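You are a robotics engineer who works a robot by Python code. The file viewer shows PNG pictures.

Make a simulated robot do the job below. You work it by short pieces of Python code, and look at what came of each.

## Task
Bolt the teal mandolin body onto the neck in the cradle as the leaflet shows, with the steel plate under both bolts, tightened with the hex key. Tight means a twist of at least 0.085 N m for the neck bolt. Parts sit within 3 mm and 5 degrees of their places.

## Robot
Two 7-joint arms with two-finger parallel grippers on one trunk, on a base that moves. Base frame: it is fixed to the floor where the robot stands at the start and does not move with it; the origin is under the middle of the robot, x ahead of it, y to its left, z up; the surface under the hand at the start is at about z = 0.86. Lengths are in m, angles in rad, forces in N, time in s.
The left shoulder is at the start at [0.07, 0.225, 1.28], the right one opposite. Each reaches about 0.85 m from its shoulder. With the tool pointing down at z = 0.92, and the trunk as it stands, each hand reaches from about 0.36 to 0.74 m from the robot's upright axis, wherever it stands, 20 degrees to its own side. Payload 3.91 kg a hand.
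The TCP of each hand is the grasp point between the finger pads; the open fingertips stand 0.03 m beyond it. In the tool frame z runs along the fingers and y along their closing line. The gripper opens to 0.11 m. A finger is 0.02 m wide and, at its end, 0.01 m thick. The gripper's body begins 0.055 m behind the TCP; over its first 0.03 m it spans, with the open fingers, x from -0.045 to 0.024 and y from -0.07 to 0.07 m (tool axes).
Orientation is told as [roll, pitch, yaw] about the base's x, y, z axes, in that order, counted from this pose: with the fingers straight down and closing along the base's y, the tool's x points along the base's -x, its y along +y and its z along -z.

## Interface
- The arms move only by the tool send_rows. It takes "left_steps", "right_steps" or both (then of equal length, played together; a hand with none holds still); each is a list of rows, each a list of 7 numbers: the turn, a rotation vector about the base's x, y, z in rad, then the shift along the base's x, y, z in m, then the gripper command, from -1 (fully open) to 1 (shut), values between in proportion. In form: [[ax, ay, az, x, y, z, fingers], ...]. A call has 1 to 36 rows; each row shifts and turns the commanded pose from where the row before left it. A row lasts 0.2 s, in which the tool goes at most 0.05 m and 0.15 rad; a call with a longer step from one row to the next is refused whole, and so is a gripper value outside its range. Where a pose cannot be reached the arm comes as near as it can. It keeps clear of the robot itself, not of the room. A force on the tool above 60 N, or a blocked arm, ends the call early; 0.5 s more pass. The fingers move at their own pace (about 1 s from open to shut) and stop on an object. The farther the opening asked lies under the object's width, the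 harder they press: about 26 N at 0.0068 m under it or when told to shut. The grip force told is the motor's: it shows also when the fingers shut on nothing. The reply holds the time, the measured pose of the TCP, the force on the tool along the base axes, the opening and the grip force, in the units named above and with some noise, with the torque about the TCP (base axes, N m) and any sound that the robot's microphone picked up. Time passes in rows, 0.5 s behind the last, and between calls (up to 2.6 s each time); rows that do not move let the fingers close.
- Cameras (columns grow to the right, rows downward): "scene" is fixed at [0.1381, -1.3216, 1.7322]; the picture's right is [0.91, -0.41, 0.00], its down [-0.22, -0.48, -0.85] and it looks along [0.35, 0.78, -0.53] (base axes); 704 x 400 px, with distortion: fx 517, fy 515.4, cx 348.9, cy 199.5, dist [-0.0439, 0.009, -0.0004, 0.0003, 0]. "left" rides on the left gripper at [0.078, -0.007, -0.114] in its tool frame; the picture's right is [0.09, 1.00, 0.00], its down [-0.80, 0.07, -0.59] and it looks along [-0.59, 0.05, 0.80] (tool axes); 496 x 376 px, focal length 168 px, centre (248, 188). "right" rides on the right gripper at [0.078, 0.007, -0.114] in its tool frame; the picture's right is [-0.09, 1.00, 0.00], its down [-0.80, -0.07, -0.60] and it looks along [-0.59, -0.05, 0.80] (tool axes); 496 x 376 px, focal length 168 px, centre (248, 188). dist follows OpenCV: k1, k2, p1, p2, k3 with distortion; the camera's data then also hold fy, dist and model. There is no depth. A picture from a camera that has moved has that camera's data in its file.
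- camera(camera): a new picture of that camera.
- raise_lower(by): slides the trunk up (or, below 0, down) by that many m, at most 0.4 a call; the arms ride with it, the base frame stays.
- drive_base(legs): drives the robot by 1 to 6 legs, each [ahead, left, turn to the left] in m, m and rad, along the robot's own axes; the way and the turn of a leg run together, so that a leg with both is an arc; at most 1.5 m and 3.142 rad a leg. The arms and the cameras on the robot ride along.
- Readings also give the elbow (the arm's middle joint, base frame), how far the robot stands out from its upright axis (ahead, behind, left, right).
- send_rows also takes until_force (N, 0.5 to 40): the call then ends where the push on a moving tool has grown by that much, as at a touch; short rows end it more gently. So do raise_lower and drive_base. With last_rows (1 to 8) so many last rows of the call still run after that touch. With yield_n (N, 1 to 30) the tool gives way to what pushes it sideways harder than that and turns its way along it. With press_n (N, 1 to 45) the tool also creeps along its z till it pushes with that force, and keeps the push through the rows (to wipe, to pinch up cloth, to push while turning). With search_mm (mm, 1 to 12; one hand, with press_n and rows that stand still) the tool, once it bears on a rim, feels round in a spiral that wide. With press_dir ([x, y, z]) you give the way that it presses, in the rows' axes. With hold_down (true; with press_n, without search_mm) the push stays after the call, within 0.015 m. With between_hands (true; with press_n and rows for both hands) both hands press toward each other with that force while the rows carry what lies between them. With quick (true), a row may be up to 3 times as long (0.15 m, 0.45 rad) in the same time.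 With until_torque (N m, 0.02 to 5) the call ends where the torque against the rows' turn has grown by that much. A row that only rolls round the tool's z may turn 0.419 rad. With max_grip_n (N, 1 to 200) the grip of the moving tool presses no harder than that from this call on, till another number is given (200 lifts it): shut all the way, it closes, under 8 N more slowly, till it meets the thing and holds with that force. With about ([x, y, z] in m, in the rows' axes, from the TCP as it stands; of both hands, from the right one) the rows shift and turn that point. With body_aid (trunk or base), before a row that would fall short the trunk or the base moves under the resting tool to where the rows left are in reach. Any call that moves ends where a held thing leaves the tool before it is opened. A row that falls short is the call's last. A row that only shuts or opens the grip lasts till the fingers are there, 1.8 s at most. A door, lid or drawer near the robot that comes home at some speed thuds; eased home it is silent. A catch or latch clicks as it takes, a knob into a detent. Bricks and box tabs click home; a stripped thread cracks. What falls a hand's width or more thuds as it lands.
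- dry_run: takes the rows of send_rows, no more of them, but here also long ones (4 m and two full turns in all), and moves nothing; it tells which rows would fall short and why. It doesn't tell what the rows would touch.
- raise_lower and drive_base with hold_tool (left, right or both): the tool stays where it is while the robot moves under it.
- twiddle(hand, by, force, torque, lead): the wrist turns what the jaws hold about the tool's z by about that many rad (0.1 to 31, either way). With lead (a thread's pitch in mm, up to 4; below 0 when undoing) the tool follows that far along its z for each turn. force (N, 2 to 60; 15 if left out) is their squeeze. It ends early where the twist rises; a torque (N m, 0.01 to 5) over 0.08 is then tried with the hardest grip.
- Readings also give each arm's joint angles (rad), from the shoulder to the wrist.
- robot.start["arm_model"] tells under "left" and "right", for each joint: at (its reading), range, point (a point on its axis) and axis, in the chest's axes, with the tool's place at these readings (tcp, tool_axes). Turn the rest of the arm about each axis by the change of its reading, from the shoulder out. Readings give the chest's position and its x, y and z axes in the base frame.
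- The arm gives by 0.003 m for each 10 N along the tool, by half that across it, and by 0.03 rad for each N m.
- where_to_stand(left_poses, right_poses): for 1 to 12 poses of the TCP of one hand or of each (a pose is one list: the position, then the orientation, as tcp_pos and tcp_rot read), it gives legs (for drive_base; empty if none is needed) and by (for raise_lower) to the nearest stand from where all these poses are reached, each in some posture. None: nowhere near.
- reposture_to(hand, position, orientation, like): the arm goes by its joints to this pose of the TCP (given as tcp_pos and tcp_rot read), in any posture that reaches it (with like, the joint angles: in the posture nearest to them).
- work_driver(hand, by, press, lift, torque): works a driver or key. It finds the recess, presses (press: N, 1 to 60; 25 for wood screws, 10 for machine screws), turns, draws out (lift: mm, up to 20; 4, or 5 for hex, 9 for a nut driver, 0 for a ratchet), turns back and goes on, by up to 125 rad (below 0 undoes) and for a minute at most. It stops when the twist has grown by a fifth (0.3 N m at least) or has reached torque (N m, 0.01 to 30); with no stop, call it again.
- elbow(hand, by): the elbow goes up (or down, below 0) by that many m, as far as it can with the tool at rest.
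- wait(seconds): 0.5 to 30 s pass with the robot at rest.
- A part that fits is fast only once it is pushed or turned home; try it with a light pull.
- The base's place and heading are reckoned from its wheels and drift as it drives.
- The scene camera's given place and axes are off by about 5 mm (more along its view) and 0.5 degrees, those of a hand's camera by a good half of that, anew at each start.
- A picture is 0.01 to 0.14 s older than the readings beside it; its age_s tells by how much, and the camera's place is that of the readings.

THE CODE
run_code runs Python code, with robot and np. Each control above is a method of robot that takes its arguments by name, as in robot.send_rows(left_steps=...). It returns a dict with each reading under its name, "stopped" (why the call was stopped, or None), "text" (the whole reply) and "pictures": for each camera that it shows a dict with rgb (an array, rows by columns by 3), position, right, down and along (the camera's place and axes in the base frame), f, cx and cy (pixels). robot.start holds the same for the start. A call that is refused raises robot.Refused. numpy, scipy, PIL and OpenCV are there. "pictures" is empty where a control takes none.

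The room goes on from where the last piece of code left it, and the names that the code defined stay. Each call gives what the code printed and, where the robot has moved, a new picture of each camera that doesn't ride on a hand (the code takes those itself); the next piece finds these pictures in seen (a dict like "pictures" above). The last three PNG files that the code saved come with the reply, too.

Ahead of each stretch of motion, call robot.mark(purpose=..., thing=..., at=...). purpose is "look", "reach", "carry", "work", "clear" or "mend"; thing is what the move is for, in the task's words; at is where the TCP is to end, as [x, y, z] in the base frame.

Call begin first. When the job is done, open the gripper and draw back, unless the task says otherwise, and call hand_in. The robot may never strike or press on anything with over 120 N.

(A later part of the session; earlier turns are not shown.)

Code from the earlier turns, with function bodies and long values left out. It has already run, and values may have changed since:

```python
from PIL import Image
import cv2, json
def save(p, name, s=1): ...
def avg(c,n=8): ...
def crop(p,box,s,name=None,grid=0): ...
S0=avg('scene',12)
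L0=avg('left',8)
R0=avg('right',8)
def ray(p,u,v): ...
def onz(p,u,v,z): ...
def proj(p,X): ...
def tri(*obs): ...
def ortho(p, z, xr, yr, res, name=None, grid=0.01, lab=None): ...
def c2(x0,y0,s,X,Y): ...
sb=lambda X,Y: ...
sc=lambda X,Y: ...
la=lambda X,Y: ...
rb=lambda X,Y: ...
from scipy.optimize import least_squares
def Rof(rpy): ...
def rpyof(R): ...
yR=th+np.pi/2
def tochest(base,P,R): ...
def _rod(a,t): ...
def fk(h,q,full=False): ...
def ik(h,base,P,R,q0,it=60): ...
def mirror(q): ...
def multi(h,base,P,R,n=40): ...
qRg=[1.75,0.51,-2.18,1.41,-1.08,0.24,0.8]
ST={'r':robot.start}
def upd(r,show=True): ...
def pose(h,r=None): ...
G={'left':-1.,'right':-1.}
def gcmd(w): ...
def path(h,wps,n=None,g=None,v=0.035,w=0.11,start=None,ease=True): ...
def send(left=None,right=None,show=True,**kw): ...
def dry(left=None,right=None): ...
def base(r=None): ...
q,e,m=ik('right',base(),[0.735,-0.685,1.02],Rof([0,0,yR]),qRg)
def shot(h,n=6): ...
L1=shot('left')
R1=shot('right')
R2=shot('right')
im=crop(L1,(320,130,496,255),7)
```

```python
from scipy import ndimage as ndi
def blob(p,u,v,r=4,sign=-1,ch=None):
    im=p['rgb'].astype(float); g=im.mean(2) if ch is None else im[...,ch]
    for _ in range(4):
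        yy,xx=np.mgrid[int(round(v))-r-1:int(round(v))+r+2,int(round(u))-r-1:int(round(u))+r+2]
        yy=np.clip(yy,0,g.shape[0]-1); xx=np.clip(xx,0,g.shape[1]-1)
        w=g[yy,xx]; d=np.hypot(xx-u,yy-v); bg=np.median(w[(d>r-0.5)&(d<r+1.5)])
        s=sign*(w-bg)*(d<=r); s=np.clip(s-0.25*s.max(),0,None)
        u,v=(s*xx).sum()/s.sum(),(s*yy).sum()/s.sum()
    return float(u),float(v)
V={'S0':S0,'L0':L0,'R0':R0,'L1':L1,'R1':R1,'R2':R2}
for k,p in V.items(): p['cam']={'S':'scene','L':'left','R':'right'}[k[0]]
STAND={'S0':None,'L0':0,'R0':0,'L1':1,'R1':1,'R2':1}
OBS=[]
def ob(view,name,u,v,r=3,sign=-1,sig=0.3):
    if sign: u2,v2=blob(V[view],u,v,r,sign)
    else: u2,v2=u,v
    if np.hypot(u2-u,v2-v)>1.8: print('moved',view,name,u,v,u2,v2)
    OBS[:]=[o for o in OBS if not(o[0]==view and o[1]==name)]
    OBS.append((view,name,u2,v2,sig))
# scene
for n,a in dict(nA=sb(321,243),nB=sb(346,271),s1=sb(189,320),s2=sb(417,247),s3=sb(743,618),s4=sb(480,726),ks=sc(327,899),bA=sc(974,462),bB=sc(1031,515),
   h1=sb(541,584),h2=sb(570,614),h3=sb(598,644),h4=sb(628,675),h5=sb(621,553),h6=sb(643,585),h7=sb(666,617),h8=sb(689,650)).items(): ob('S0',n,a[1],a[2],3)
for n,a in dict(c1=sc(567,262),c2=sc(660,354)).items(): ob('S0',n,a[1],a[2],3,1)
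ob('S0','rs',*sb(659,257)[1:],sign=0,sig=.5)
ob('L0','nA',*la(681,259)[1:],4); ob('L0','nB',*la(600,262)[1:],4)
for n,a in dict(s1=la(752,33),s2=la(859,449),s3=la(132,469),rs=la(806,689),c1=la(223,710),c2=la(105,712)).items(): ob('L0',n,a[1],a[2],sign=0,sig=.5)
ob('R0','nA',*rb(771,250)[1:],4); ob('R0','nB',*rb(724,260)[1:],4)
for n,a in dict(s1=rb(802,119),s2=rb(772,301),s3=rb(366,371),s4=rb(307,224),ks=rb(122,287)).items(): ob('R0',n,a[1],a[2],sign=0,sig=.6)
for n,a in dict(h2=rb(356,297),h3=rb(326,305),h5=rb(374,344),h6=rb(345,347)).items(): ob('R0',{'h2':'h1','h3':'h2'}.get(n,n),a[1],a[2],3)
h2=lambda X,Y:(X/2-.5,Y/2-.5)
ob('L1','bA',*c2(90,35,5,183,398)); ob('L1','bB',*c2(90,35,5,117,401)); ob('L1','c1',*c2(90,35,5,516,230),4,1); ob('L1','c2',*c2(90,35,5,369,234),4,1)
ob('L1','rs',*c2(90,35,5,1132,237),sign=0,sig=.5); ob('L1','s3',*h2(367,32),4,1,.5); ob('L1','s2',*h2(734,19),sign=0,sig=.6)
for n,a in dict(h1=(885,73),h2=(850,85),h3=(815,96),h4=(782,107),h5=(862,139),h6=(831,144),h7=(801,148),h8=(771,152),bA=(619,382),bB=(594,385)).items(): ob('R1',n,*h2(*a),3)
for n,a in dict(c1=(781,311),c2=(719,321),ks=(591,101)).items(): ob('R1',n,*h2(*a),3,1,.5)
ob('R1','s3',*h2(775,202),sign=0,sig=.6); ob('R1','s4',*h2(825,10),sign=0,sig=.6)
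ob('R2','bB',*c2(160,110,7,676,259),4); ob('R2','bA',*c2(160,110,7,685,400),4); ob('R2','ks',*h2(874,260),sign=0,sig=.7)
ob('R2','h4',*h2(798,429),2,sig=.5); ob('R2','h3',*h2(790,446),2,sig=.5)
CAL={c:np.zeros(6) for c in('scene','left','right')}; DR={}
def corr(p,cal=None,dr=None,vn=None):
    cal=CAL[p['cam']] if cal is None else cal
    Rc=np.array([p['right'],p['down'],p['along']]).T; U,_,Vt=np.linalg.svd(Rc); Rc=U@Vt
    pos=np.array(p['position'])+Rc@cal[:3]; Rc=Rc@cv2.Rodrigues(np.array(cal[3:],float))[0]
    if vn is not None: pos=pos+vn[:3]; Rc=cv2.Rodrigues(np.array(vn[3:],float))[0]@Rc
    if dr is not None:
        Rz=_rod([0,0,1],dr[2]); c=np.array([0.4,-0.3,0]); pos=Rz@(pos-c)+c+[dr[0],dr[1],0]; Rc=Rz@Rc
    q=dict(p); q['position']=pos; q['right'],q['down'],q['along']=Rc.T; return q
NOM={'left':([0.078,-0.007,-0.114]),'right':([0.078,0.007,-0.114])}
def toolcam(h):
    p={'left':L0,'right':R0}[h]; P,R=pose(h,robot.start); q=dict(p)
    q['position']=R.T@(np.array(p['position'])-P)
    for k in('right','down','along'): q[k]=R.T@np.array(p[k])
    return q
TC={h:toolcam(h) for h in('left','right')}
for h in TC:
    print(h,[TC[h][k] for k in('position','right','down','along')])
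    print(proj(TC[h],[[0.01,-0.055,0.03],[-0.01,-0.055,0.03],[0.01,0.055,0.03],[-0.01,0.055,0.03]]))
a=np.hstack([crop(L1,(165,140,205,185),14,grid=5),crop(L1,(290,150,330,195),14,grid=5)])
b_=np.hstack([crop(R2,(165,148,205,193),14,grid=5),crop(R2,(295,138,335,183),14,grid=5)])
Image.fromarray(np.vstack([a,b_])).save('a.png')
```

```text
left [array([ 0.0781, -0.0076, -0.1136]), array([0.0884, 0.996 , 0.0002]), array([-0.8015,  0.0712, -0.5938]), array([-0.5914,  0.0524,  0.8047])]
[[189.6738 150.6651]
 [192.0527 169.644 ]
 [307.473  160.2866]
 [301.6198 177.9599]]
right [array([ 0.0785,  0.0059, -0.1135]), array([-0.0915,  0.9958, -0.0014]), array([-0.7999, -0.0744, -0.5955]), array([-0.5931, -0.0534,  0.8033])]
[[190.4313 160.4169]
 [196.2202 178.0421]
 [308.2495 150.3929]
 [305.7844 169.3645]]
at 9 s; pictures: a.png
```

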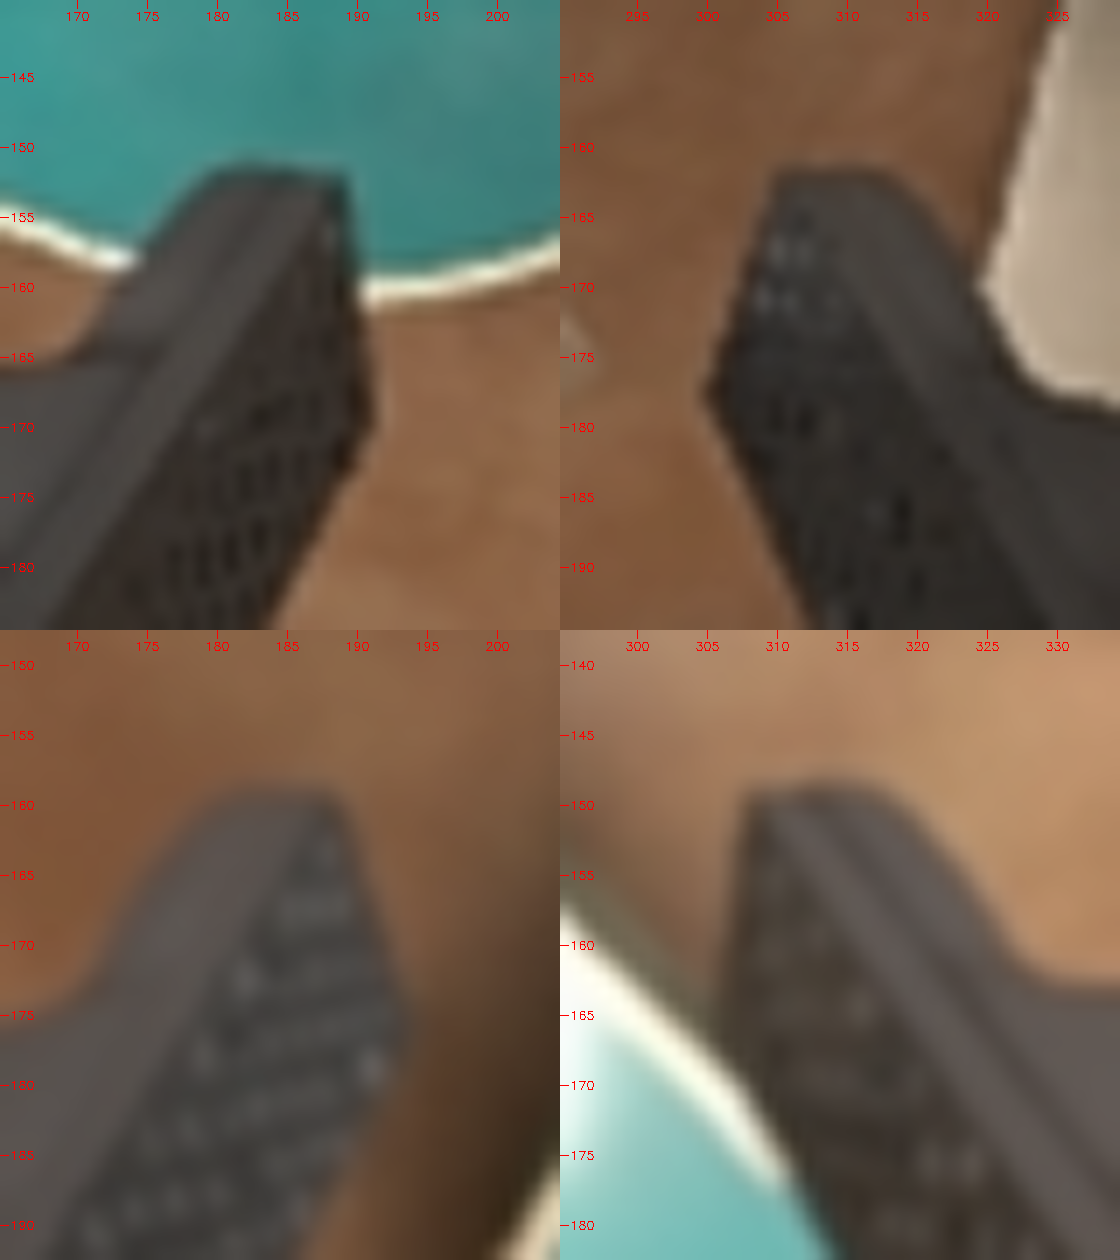

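```python
for i in range(3):
    p=robot.camera(camera='right')['pictures']['right']; print(p['position'],p['along'])
def relcam(p):
    P,R=pose(p['cam'],p['state']); return np.array([R.T@(np.array(p['position'])-P)]+[R.T@np.array(p[k]) for k in('right','down','along')])
for p in (L1,R1,R2): print(relcam(p).ravel())
def mkTC(h):
    s=1 if h=='left' else -1
    al=np.array([-0.5915,0.0525*s,0.8046]); al/=np.linalg.norm(al); ri=np.array([0.0884*s,0.9961,0]); ri-=al*(al@ri); ri/=np.linalg.norm(ri)
    return dict(position=np.array([0.0782,-0.007*s,-0.1137]),right=ri,down=np.cross(al,ri),along=al,f=168.,cx=248.,cy=188.,cam=h)
TC={h:mkTC(h) for h in('left','right')}
FING={'left':[(189.2,151.8),(191.5,169.7),(304.9,161.7),(299.6,177.6)],'right':[(188.6,158.8),(194.2,176.0),(307.9,148.8),(305.6,167)]}
EXTRA=[]  # functions(points)->residual list
PT={}
def BA(verbose=True,views=None):
    obs=[o for o in OBS if views is None or o[0] in views]
    names=sorted({o[1] for o in obs if sum(x[1]==o[1] for x in obs)>=2 or o[1] in PT}); obs=[o for o in obs if o[1] in names]
    vs=sorted({o[0] for o in obs}); st=sorted({STAND[v] for v in vs if STAND[v]})
    X0=[PT[n] if n in PT else tri(*[(V[o[0]],o[2],o[3]) for o in obs if o[1]==n])[0] for n in names]
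    cams=['scene','left','right']; hv=[v for v in vs if STAND[v] is not None]
    x0=np.r_[np.concatenate([CAL[c] for c in cams]),0.0097,0.03,np.concatenate([DR.get(s,np.zeros(3)) for s in st]) if st else [],np.zeros(6*len(hv)),np.ravel(X0)]
    def un(x):
        cal={c:x[6*i:6*i+6] for i,c in enumerate(cams)}; k=20
        dr={s:x[k+3*i:k+3*i+3] for i,s in enumerate(st)}; k+=3*len(st)
        vn={v:x[k+6*i:k+6*i+6] for i,v in enumerate(hv)}; k+=6*len(hv)
        return cal,x[18:20],dr,vn,dict(zip(names,x[k:].reshape(-1,3)))
    byv={v:[o for o in obs if o[0]==v] for v in vs}
    def f(x,det=False):
        cal,fg,dr,vn,pt=un(x); r=[]; D={}
        for v in vs:
            q=corr(V[v],cal[V[v]['cam']],dr.get(STAND[v]),vn.get(v)); os_=byv[v]
            e=proj(q,[pt[o[1]] for o in os_])-np.array([o[2:4] for o in os_]); D[v]=e
            r.append((e/np.array([o[4] for o in os_])[:,None]).ravel())
        for h in('left','right'):
            e=proj(corr(TC[h],cal[h]),[[fg[0],-0.055,fg[1]],[-fg[0],-0.055,fg[1]],[fg[0],0.055,fg[1]],[-fg[0],0.055,fg[1]]])-np.array(FING[h]); D[h]=e
            r.append(e.ravel()/0.5); r.append(cal[h]/np.r_[[0.002]*3,[0.005]*3])
        r.append(cal['scene']/np.r_[0.004,0.004,0.008,[0.007]*3]); r.append((fg-[0.0097,0.03])/[0.0005,0.0004])
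        prev=np.zeros(3)
        for s in st: r.append((dr[s]-prev)/[0.004,0.004,0.006]); prev=dr[s]
        for v in hv: r.append(vn[v]/np.r_[[0.0002]*3,[0.0006]*3])
        for fn in EXTRA: r.append(np.atleast_1d(fn(pt)))
        return D if det else np.concatenate(r)
    s=least_squares(f,x0,loss='soft_l1',f_scale=1.5,x_scale=0.001)
    cal,fg,dr,vn,pt=un(s.x); CAL.update({k:v.copy() for k,v in cal.items()}); DR.update(dr); PT.update(pt)
    if verbose:
        print('cost',s.cost,'n',len(s.fun),'finger',fg)
        for c in cams: print(c,CAL[c])
        print(DR)
        D=f(s.x,True)
        for v in vs:
            print(v,'rms %.2f'%np.sqrt((D[v]**2).mean()),[(o[1],e.round(1).tolist()) for o,e in zip(byv[v],D[v]) if np.abs(e).max()>0.8])
        print(D['left'].ravel(),D['right'].ravel())
        for n in names: print(n,PT[n])
    return s
def level(*ns): return lambda pt:[(pt[n][2]-pt[ns[0]][2])/0.0003 for n in ns[1:] if n in pt and ns[0] in pt]
EXTRA+= [level('nA','nB'),level('bA','bB'),level('s1','s2','s3','s4'),level('c1','c2'),level('rs','ks')]
s=BA()
```

```text
[ 0.7368 -0.7644  1.1331] [-0.0089  0.5964 -0.8026]
[ 0.7368 -0.7644  1.1331] [-0.0089  0.5964 -0.8026]
[ 0.7368 -0.7644  1.1331] [-0.0089  0.5964 -0.8026]
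[ 0.0776 -0.0069 -0.1139  0.0899  0.996  -0.0018 -0.8006  0.0711 -0.5948
 -0.5923  0.055   0.8038]
[ 0.0792  0.0057 -0.1137 -0.0871  0.9963 -0.0018 -0.8013 -0.0711 -0.5939
 -0.5918 -0.0503  0.8045]
[ 0.0789  0.007  -0.1132 -0.0895  0.9959  0.0003 -0.8007 -0.0716 -0.5948
 -0.5923 -0.0534  0.8039]
cost 12.18387850159255 n 208 finger [0.0095 0.03  ]
scene [-0.0013  0.0009  0.009  -0.0011 -0.0017  0.0022]
left [ 0.0011  0.0006 -0.0025  0.005  -0.0018 -0.0014]
right [ 0.0001  0.0014  0.0022 -0.0006 -0.0013  0.0018]
{1: array([-0.0002,  0.0004,  0.0006])}
L0 rms 0.13 []
L1 rms 0.12 []
R0 rms 0.16 []
R1 rms 0.16 []
R2 rms 0.07 []
S0 rms 0.10 []
[ 0.0699  0.1483 -0.0102 -0.0954 -0.0286 -0.2246 -0.0077  0.3545] [ 0.0915  0.0741  0.1433 -0.0818 -0.0569  0.0399 -0.1064  0.1956]
bA [ 0.7214 -0.6372  0.9117]
bB [ 0.7248 -0.6689  0.9117]
c1 [ 0.6387 -0.4713  0.9112]
c2 [ 0.6459 -0.5348  0.9111]
h1 [ 0.4403 -0.4697  0.91  ]
h2 [ 0.4448 -0.4934  0.91  ]
h3 [ 0.4494 -0.5168  0.9096]
h4 [ 0.4539 -0.5403  0.9096]
h5 [ 0.4821 -0.4651  0.9101]
h6 [ 0.483  -0.489   0.9098]
h7 [ 0.4836 -0.5138  0.9107]
h8 [ 0.4844 -0.538   0.9111]
ks [ 0.435  -0.681   0.8606]
nA [ 0.4281 -0.1718  0.9172]
nB [ 0.4317 -0.2037  0.9172]
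rs [ 0.6207 -0.1885  0.8606]
s1 [ 0.3551 -0.1482  0.8701]
s2 [ 0.494  -0.1329  0.87  ]
s3 [ 0.5338 -0.4899  0.87  ]
s4 [ 0.3952 -0.5048  0.8701]
at 9 s; pictures: none, as the robot has not moved
```

```python
def C(v):
    p=V[v] if isinstance(v,str) else v
    return corr(p,None,DR.get(STAND[v]) if isinstance(v,str) else None)
def frame(o,yaw):
    R=_rod([0,0,1],yaw); return np.array(o,float),R
def lortho(p,F,z,ar,br,res,name=None,grid=0.01):
    # local frame F: picture up=+a (local x), left=+b (local y)
    o,R=F; a=np.arange(ar[1],ar[0],-res); b=np.arange(br[1],br[0],-res); BB,AA=np.meshgrid(b,a)
    X=np.stack([AA.ravel(),BB.ravel(),np.full(AA.size,z)],1)@R.T+o
    uv=proj(p,X).astype(np.float32)
    im=cv2.remap(p['rgb'],uv[:,0].reshape(AA.shape),uv[:,1].reshape(AA.shape),cv2.INTER_CUBIC)
    if grid:
        ov=im.copy()
        for x in np.arange(np.ceil(ar[0]/grid-1e-6)*grid,ar[1],grid):
            r=int(round((ar[1]-x)/res)); cv2.line(ov,(0,r),(im.shape[1],r),(255,0,0),1)
        for y in np.arange(np.ceil(br[0]/grid-1e-6)*grid,br[1],grid):
            c=int(round((br[1]-y)/res)); cv2.line(ov,(c,0),(c,im.shape[0]),(255,0,0),1)
        im=cv2.addWeighted(ov,0.3,im,0.7,0)
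        for x in np.arange(np.ceil(ar[0]/grid-1e-6)*grid,ar[1],grid):
            r=int(round((ar[1]-x)/res)); cv2.putText(im,'%d'%round(x*1000),(2,r-2),0,.4,(255,0,0),1)
        for y in np.arange(np.ceil(br[0]/grid-1e-6)*grid,br[1],grid):
            c=int(round((br[1]-y)/res)); cv2.putText(im,'%d'%round(y*1000),(c+2,12),0,.4,(255,0,0),1)
    if name: Image.fromarray(im).save(name)
    return im
th=0.110
FB=frame((PT['bA']+PT['bB'])/2,th); FN=frame((PT['nA']+PT['nB'])/2,0.111)
lortho(C('L1'),FB,0,(-0.14,0.14),(-0.05,0.28),0.0003,'a.png',0.02)
a=lortho(C('R2'),FB,0,(-0.06,0.06),(-0.05,0.04),0.00015)
b_=lortho(C('L0'),FN,0,(-0.06,0.06),(-0.05,0.04),0.00015)
Image.fromarray(np.hstack([a,b_])).save('b.png')
# end face of the tongue, as a vertical plane
Fe=(FB[0]+FB[1]@[0,-0.0305,0], FB[1]@np.array([[0,-1,0],[0,0,-1],[1,0,0.]]))
Image.fromarray(np.vstack([lortho(C(v),Fe,0,(-0.06,0.01),(-0.06,0.06),0.00015) for v in('S0','R2')])).save('c.png')
```

```text
at 9 s; pictures: a.png, b.png, c.png
```

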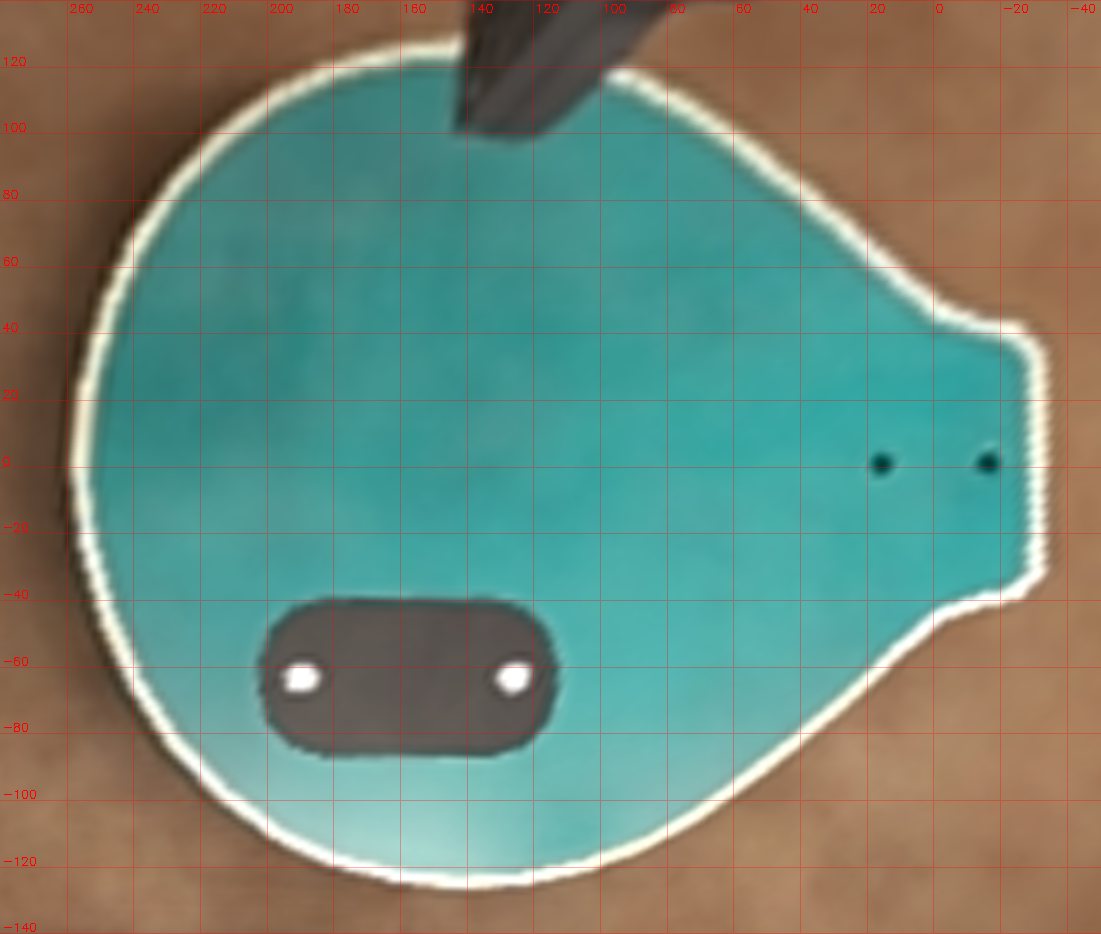

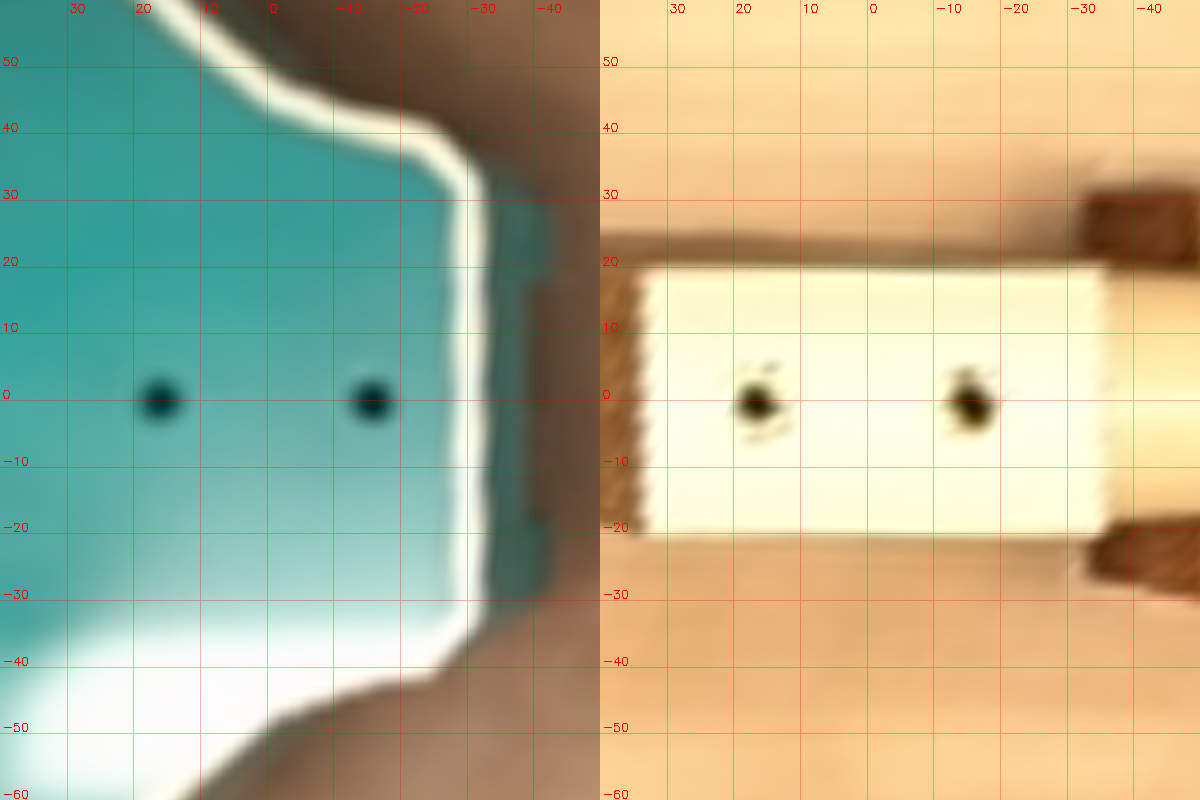

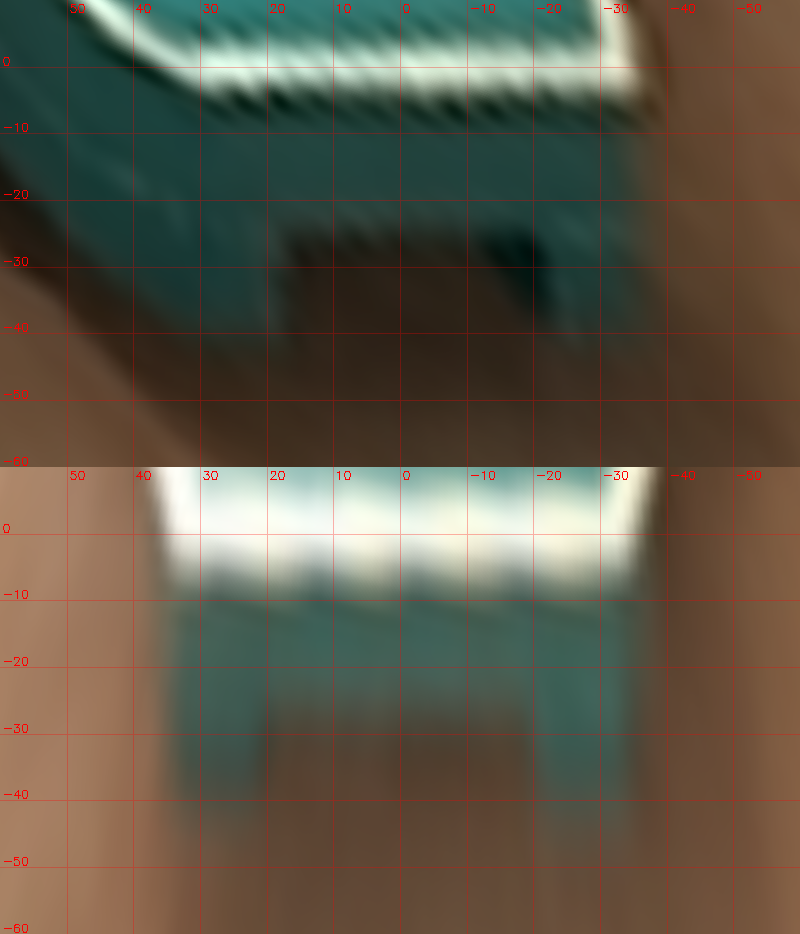

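```python
def W(F,a,b,z=0): return F[0]+F[1]@np.array([a,b,z])
def und(X,s):  # true place -> the robot's reckoned frame at stand s
    dr=DR.get(s,np.zeros(3)); Rz=_rod([0,0,1],-dr[2]); c=np.array([0.4,-0.3,0]); return Rz@(np.array(X)-c-[dr[0],dr[1],0])+c
yR=th+np.pi/2; yL=th-np.pi/2
pR=und(W(FB,0.0,-0.024,-0.0085),1); pL=und(W(FB,0.0,0.256+0.008,-0.0085),1)
print(pR,pL)
ll=path('left',[(pL+[0,0.01,0.10],Rof([0,0,yL])),(pL+[0,0.002,0.05],None),(pL,None)],v=0.03)
n=len(ll); rr=path('right',[(pR+[0,0,0.06],Rof([0,0,yR])),(pR,None)],n=n)
print(n); dry(ll,rr)
```

```text
[ 0.7257 -0.6775  0.9032] [ 0.6942 -0.3913  0.9032]
19
every row is in reach
at 9 s; pictures: scene
```

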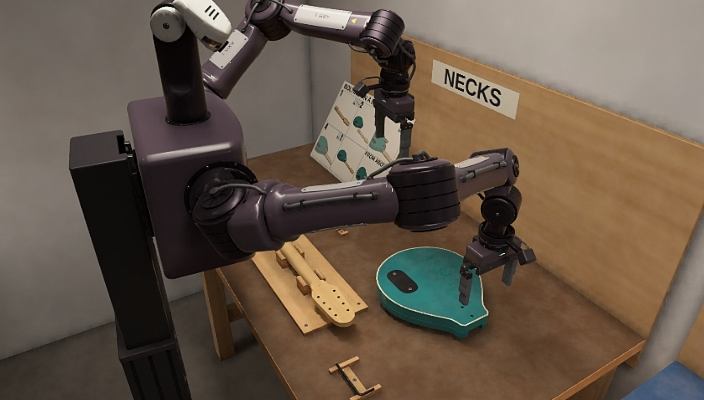

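```python
robot.mark(purpose='reach',thing='teal mandolin body',at=[float(x) for x in pR])
send(ll,rr)
def look(h,key,stand,n=6):
    p=shot(h,n); V[key]=p; STAND[key]=stand; return p
look('left','L3',1); look('right','R3',1)
save(V['L3'],'a.png',2); save(V['R3'],'b.png',2)
```

```text
time: 13.7
left_tcp_pos: [0.6904, -0.3897, 0.9033]
left_tcp_rot: [0.002, 0.001, -1.461]
left_contact_force: [0.1, -0.3, 0.4]
left_wrist_torque: [0.0, -0.04, -0.03]
left_opening: 0.1098
left_grasp_force: 0.0
left_joint angles: [1.749, 0.035, -2.255, 1.337, -0.939, 0.312, 1.457]
left_elbow: [0.5379, -0.187, 1.319]
right_tcp_pos: [0.725, -0.6771, 0.9032]
right_tcp_rot: [-0.002, -0.002, 1.678]
right_contact_force: [0.5, 1.0, 0.3]
right_wrist_torque: [-0.02, -0.02, 0.0]
right_opening: 0.1101
right_grasp_force: 0.0
right_joint angles: [1.696, 0.639, -2.18, 1.353, -1.061, 0.206, 0.627]
right_elbow: [0.4896, -0.7947, 1.3001]
left joints allow a turn about the tool's z of: [4.712, -1.92]
right joints allow a turn about the tool's z of: [2.618, -3.84]
trunk travel left (down, up): [-0.775, 0.165]
robot x, y, heading: [0.169, -0.4076, -0.005]
stands out: [0.625, 0.265, 0.293, 0.472]
chest position: [0.1775, -0.4061, 1.2791]
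chest axes: [[1.0, -0.0027, -0.005], [0.0027, 1.0, 0.0012], [0.005, -0.0012, 1.0]]
at 14 s; pictures: scene, a.png, b.png
```

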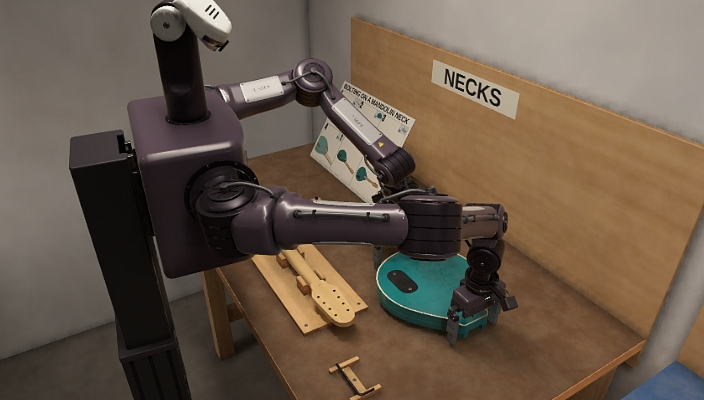

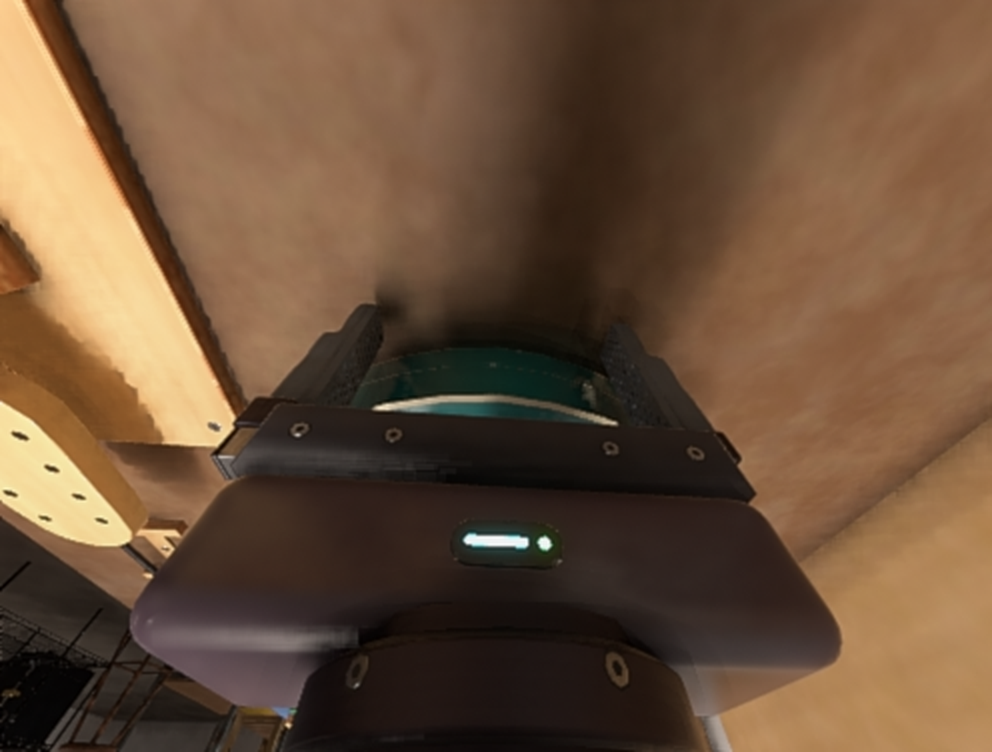

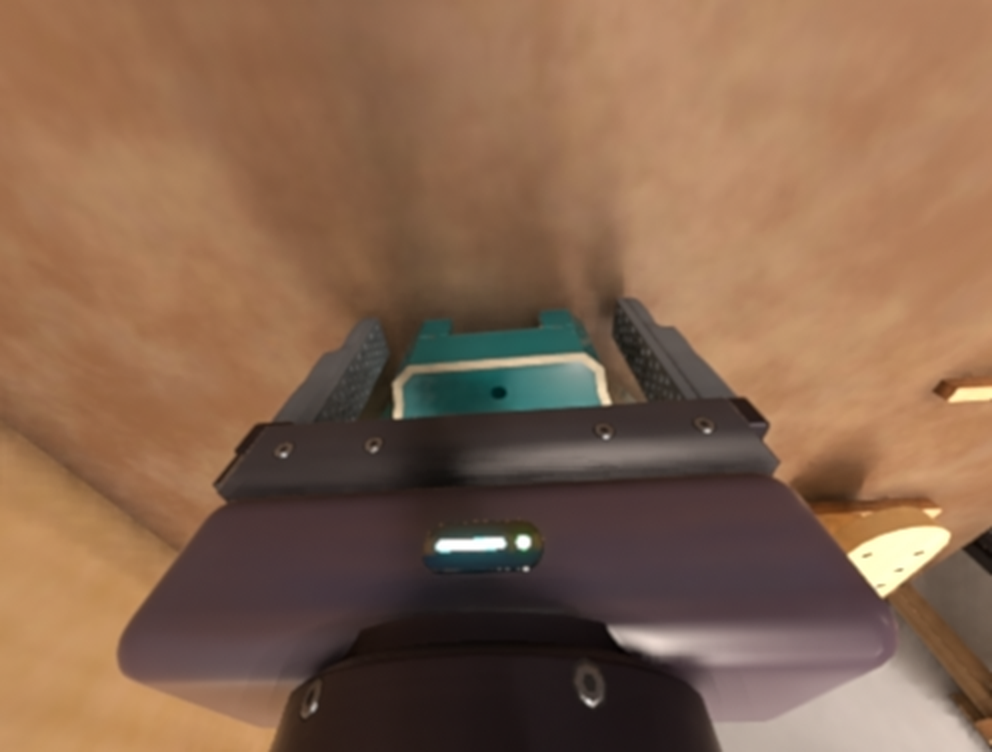

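```python
def auto(view,names,r=3,sign=-1,sig=0.3):
    q=C(view)
    for n in names:
        u,v=proj(q,PT[n])[0]; ob(view,n,u,v,r,sign,sig); print(n,round(u,1),round(v,1),np.round(OBS[-1][2:4],1))
auto('R3',['bB'],5); auto('R3',['h4','h8','h3'],3,-1,.5); auto('L3',['h5','h6','h7','h8','h3','h4','s3'],4,-1,.4)
s=BA()
FB=frame((PT['bA']+PT['bB'])/2,th); FN=frame((PT['nA']+PT['nB'])/2,0.111)
lortho(C('R3'),FB,0,(-0.06,0.06),(-0.05,0.0),0.0001,'a.png')
Fe=(FB[0]+FB[1]@[0,-0.031,0], FB[1]@np.array([[0,-1,0],[0,0,-1],[1,0,0.]]))
lortho(C('R3'),Fe,0,(-0.06,0.01),(-0.06,0.06),0.0001,'b.png')
lortho(C('L3'),FB,0,(-0.07,0.07),(0.23,0.28),0.00015,'c.png')
```

```text
bB 248.8 195.0 [248.5 196. ]
h4 458.7 274.9 [458.9 276.2]
moved R3 h8 434.8408642648729 276.7259747478488 432.97525439407957 277.2203977798335
h8 434.8 276.7 [433.  277.2]
h3 448.8 283.5 [449.2 284.6]
h5 10.0 216.9 [  9.7 217.6]
h6 26.1 233.3 [ 25.4 233.9]
h7 38.8 248.6 [ 39.  247.9]
h8 50.0 261.0 [ 50.4 259.9]
h3 5.5 245.6 [  4.7 246.3]
h4 22.8 258.0 [ 22.1 258.7]
s3 107.4 213.0 [106.6 213. ]
cost 15.915725947636227 n 242 finger [0.0095 0.03  ]
scene [-0.001   0.0005  0.0106 -0.0011 -0.0022  0.0018]
left [ 0.0012  0.0007 -0.0025  0.0057 -0.0017 -0.002 ]
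right [ 0.0001  0.0013  0.0023 -0.0016 -0.0007  0.0012]
{1: array([-0.0001,  0.0011,  0.0003])}
L0 rms 0.12 []
L1 rms 0.13 []
L3 rms 0.09 []
R0 rms 0.17 []
R1 rms 0.16 []
R2 rms 0.12 []
R3 rms 0.23 []
S0 rms 0.10 []
[ 0.0827  0.101  -0.0146 -0.1419 -0.0661 -0.19   -0.0485  0.385 ] [-0.1019  0.0291 -0.0451 -0.1194 -0.1617  0.0864 -0.2281  0.2384]
bA [ 0.7212 -0.6365  0.9123]
bB [ 0.7247 -0.6681  0.9123]
c1 [ 0.6385 -0.4707  0.9117]
c2 [ 0.6458 -0.5342  0.9117]
h1 [ 0.4404 -0.4693  0.9105]
h2 [ 0.4449 -0.493   0.9105]
h3 [ 0.4495 -0.5165  0.9105]
h4 [ 0.454  -0.5399  0.9105]
h5 [ 0.4822 -0.4648  0.9106]
h6 [ 0.483  -0.4887  0.9105]
h7 [ 0.4839 -0.5127  0.9104]
h8 [ 0.4848 -0.5364  0.9104]
ks [ 0.4353 -0.6804  0.8611]
nA [ 0.428  -0.1718  0.9177]
nB [ 0.4316 -0.2037  0.9177]
rs [ 0.6204 -0.1883  0.8611]
s1 [ 0.355  -0.1483  0.8707]
s2 [ 0.4938 -0.1328  0.8706]
s3 [ 0.5335 -0.4892  0.8707]
s4 [ 0.3954 -0.5044  0.8707]
at 14 s; pictures: a.png, b.png, c.png
```

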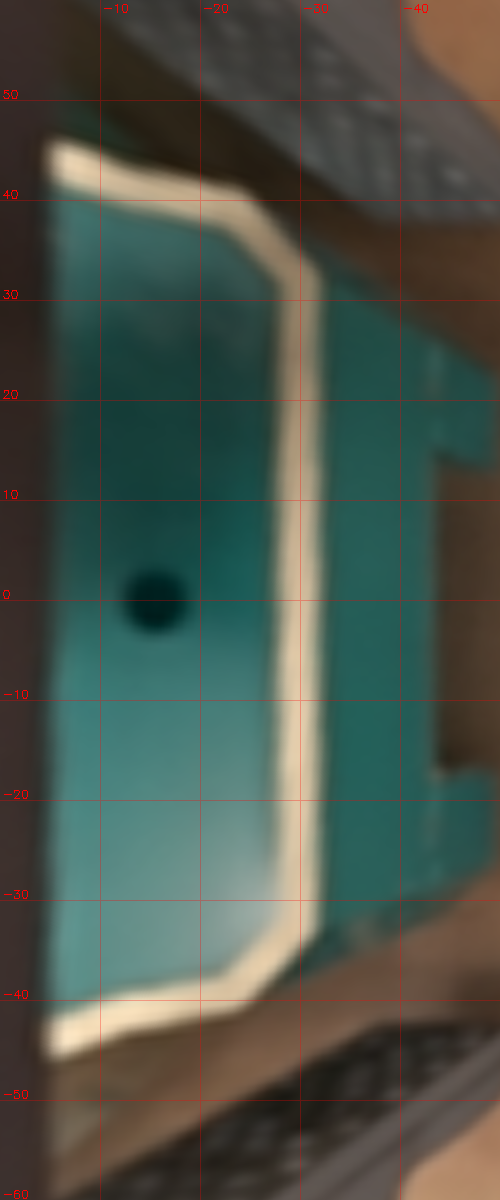

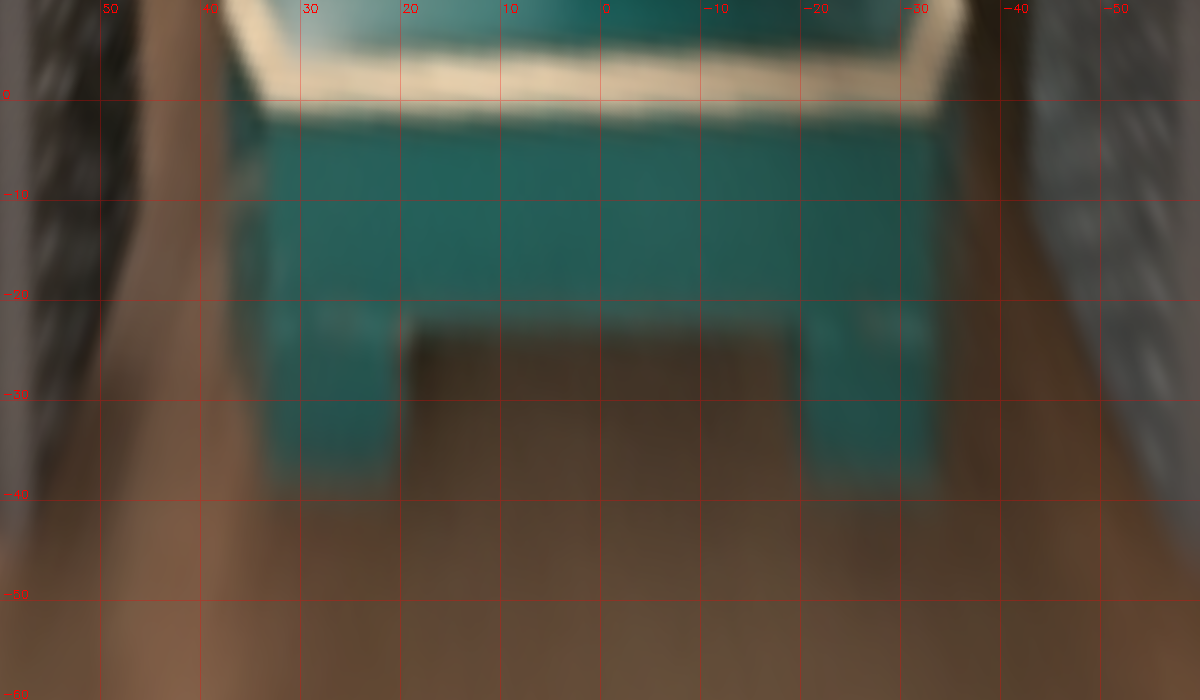

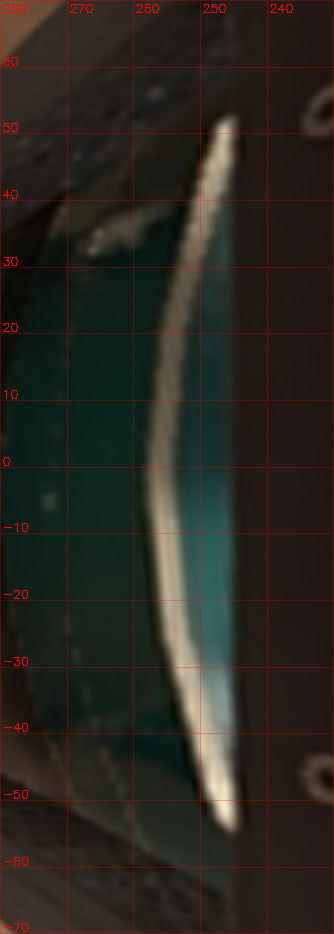

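```python
def still(h,n=1,g=None): return [[0,0,0,0,0,0,G[h] if g is None else g] for _ in range(n)]
FB=frame(FB[0],0.110)
pL=und(W(FB,0.0,0.2575,-0.009),1); print(pL)
robot.mark(purpose='reach',thing='teal mandolin body',at=[float(x) for x in pL])
ll=path('left',[(pL,Rof([0,0,yL]))],n=4)+still('left',4)
rr=still('right',8,1.0)
r=send(ll,rr)
look('right','R4',1); save(V['R4'],'b.png',2)
```

```text
[ 0.6948 -0.3976  0.9033]
time: 15.4
left_tcp_pos: [0.6961, -0.3982, 0.9048]
left_tcp_rot: [0.002, 0.001, -1.461]
left_contact_force: [0.4, 0.0, 0.8]
left_mean force: [0.15, -0.01, -0.28]
left_wrist_torque: [0.03, -0.02, 0.01]
left_opening: 0.1098
left_grasp_force: 0.0
left_joint angles: [1.738, 0.003, -2.253, 1.288, -0.946, 0.332, 1.45]
left_elbow: [0.5398, -0.1944, 1.3158]
right_tcp_pos: [0.725, -0.6767, 0.9029]
right_tcp_rot: [0.002, 0.001, 1.684]
right_contact_force: [-1.3, 1.3, -0.3]
right_mean force: [-1.26, 1.57, 0.4]
right_wrist_torque: [-0.05, -0.01, 0.0]
right_opening: 0.0851
right_grasp_force: 25.7
right_joint angles: [1.695, 0.632, -2.182, 1.344, -1.066, 0.211, 0.62]
right_elbow: [0.4923, -0.7993, 1.3]
left joints allow a turn about the tool's z of: [4.712, -1.92]
right joints allow a turn about the tool's z of: [2.618, -3.84]
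trunk travel left (down, up): [-0.775, 0.165]
robot x, y, heading: [0.1689, -0.4076, -0.005]
stands out: [0.613, 0.265, 0.29, 0.47]
chest position: [0.1771, -0.4058, 1.2791]
chest axes: [[1.0, -0.0027, -0.0047], [0.0027, 1.0, 0.001], [0.0047, -0.001, 1.0]]
at 15 s; pictures: scene, b.png
```

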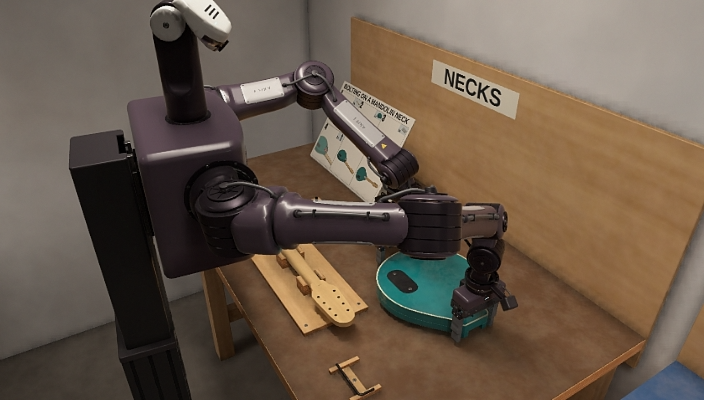

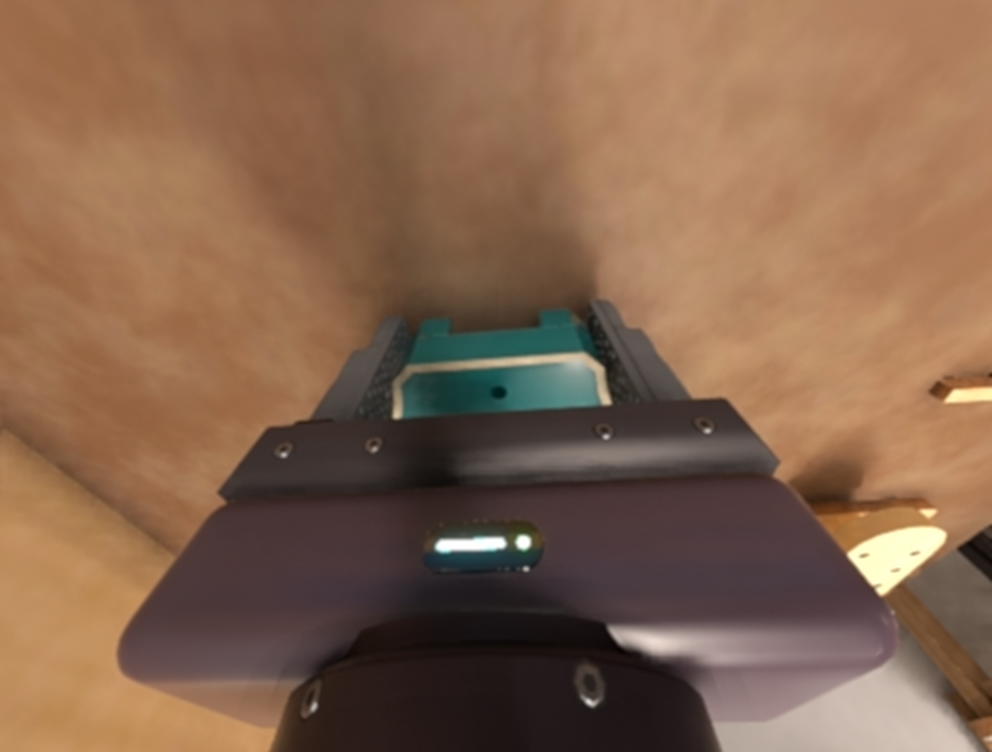

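```python
def both(d=(0,0,0),rot=(0,0,0),n=4,press=18,about=None,tail=0,ease=True,show=True,**kw):
    wt=np.ones(n)
    if ease and n>=5: wt[0]=wt[-1]=0.35; wt[1]=wt[-2]=0.75
    wt/=wt.sum()
    rows=[[*map(float,np.array(rot)*w),*map(float,np.array(d)*w)] for w in wt]+[[0.]*6]*tail
    ab=(pose('left')[0]-pose('right')[0])/2 if about is None else np.array(about)
    return send([r+[G['left']] for r in rows],[r+[G['right']] for r in rows],between_hands=True,press_n=press,about=[float(x) for x in ab],show=show,**kw)
robot.mark(purpose='carry',thing='teal mandolin body',at=[0.725,-0.677,0.975])
r=both(n=5,press=20)
```

```text
time: 16.7
left_tcp_pos: [0.6956, -0.3987, 0.9039]
left_tcp_rot: [-0.003, 0.007, -1.474]
left_contact_force: [-3.4, 17.1, 2.5]
left_mean force: [-3.84, 17.71, 2.48]
left_wrist_torque: [-0.12, 0.01, -0.63]
left_opening: 0.1098
left_grasp_force: 0.1
left_joint angles: [1.733, -0.007, -2.255, 1.272, -0.953, 0.344, 1.431]
left_elbow: [0.5409, -0.1975, 1.3157]
right_tcp_pos: [0.7252, -0.6767, 0.903]
right_tcp_rot: [0.002, 0.009, 1.684]
right_contact_force: [2.3, -17.7, 1.9]
right_mean force: [2.31, -16.31, 0.83]
right_wrist_torque: [0.05, -0.49, 0.38]
right_opening: 0.0851
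right_grasp_force: 26.2
right_joint angles: [1.693, 0.628, -2.178, 1.34, -1.072, 0.204, 0.62]
right_elbow: [0.4953, -0.7918, 1.2968]
left joints allow a turn about the tool's z of: [4.712, -1.92]
right joints allow a turn about the tool's z of: [2.618, -3.84]
trunk travel left (down, up): [-0.775, 0.165]
robot x, y, heading: [0.169, -0.4076, -0.005]
stands out: [0.613, 0.265, 0.29, 0.469]
chest position: [0.1777, -0.4067, 1.2786]
chest axes: [[1.0, -0.0027, -0.0044], [0.0027, 1.0, 0.001], [0.0044, -0.0011, 1.0]]
at 17 s; pictures: scene
```

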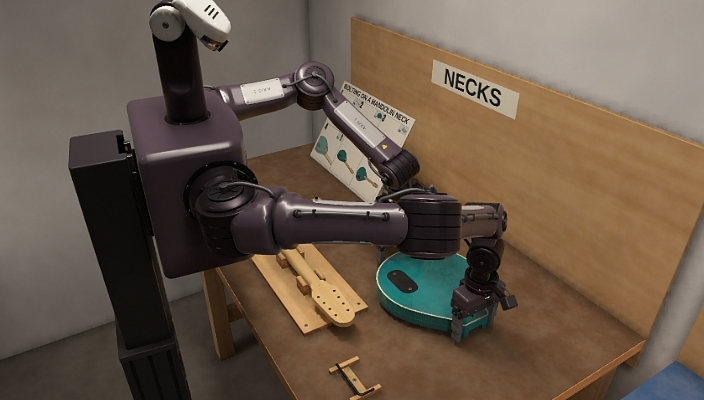

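```python
r=both(d=(0,0,0.02),n=6,press=20,tail=3)
look('right','R5',1); look('left','L5',1)
a=np.vstack([crop(V[k],(170,140,330,215),5,grid=10) for k in('R4','R5')])
b_=np.vstack([crop(V[k],(170,140,330,215),5,grid=10) for k in('L3','L5')])
Image.fromarray(np.hstack([a,b_])).save('a.png')
```

```text
time: 18.7
left_tcp_pos: [0.695, -0.4005, 0.9205]
left_tcp_rot: [-0.002, 0.008, -1.472]
left_contact_force: [-2.8, 19.7, -5.2]
left_mean force: [-3.4, 19.66, -4.0]
left_wrist_torque: [-0.14, -0.11, -0.63]
left_opening: 0.1098
left_grasp_force: 0.0
left_joint angles: [1.77, 0.01, -2.231, 1.307, -0.981, 0.349, 1.438]
left_elbow: [0.5389, -0.1908, 1.3272]
right_tcp_pos: [0.7261, -0.6774, 0.9195]
right_tcp_rot: [0.008, 0.016, 1.683]
right_contact_force: [4.0, -19.7, -5.6]
right_mean force: [3.2, -20.05, -5.18]
right_wrist_torque: [-0.1, 0.08, 0.32]
right_opening: 0.0851
right_grasp_force: 25.6
right_joint angles: [1.73, 0.641, -2.168, 1.368, -1.114, 0.209, 0.625]
right_elbow: [0.4887, -0.7989, 1.3076]
left joints allow a turn about the tool's z of: [4.712, -1.92]
right joints allow a turn about the tool's z of: [2.443, -3.84]
trunk travel left (down, up): [-0.775, 0.165]
robot x, y, heading: [0.169, -0.4076, -0.005]
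stands out: [0.614, 0.265, 0.29, 0.473]
chest position: [0.1794, -0.4068, 1.2804]
chest axes: [[1.0, -0.0027, -0.0062], [0.0027, 1.0, 0.0015], [0.0062, -0.0016, 1.0]]
at 19 s; pictures: scene, a.png
```

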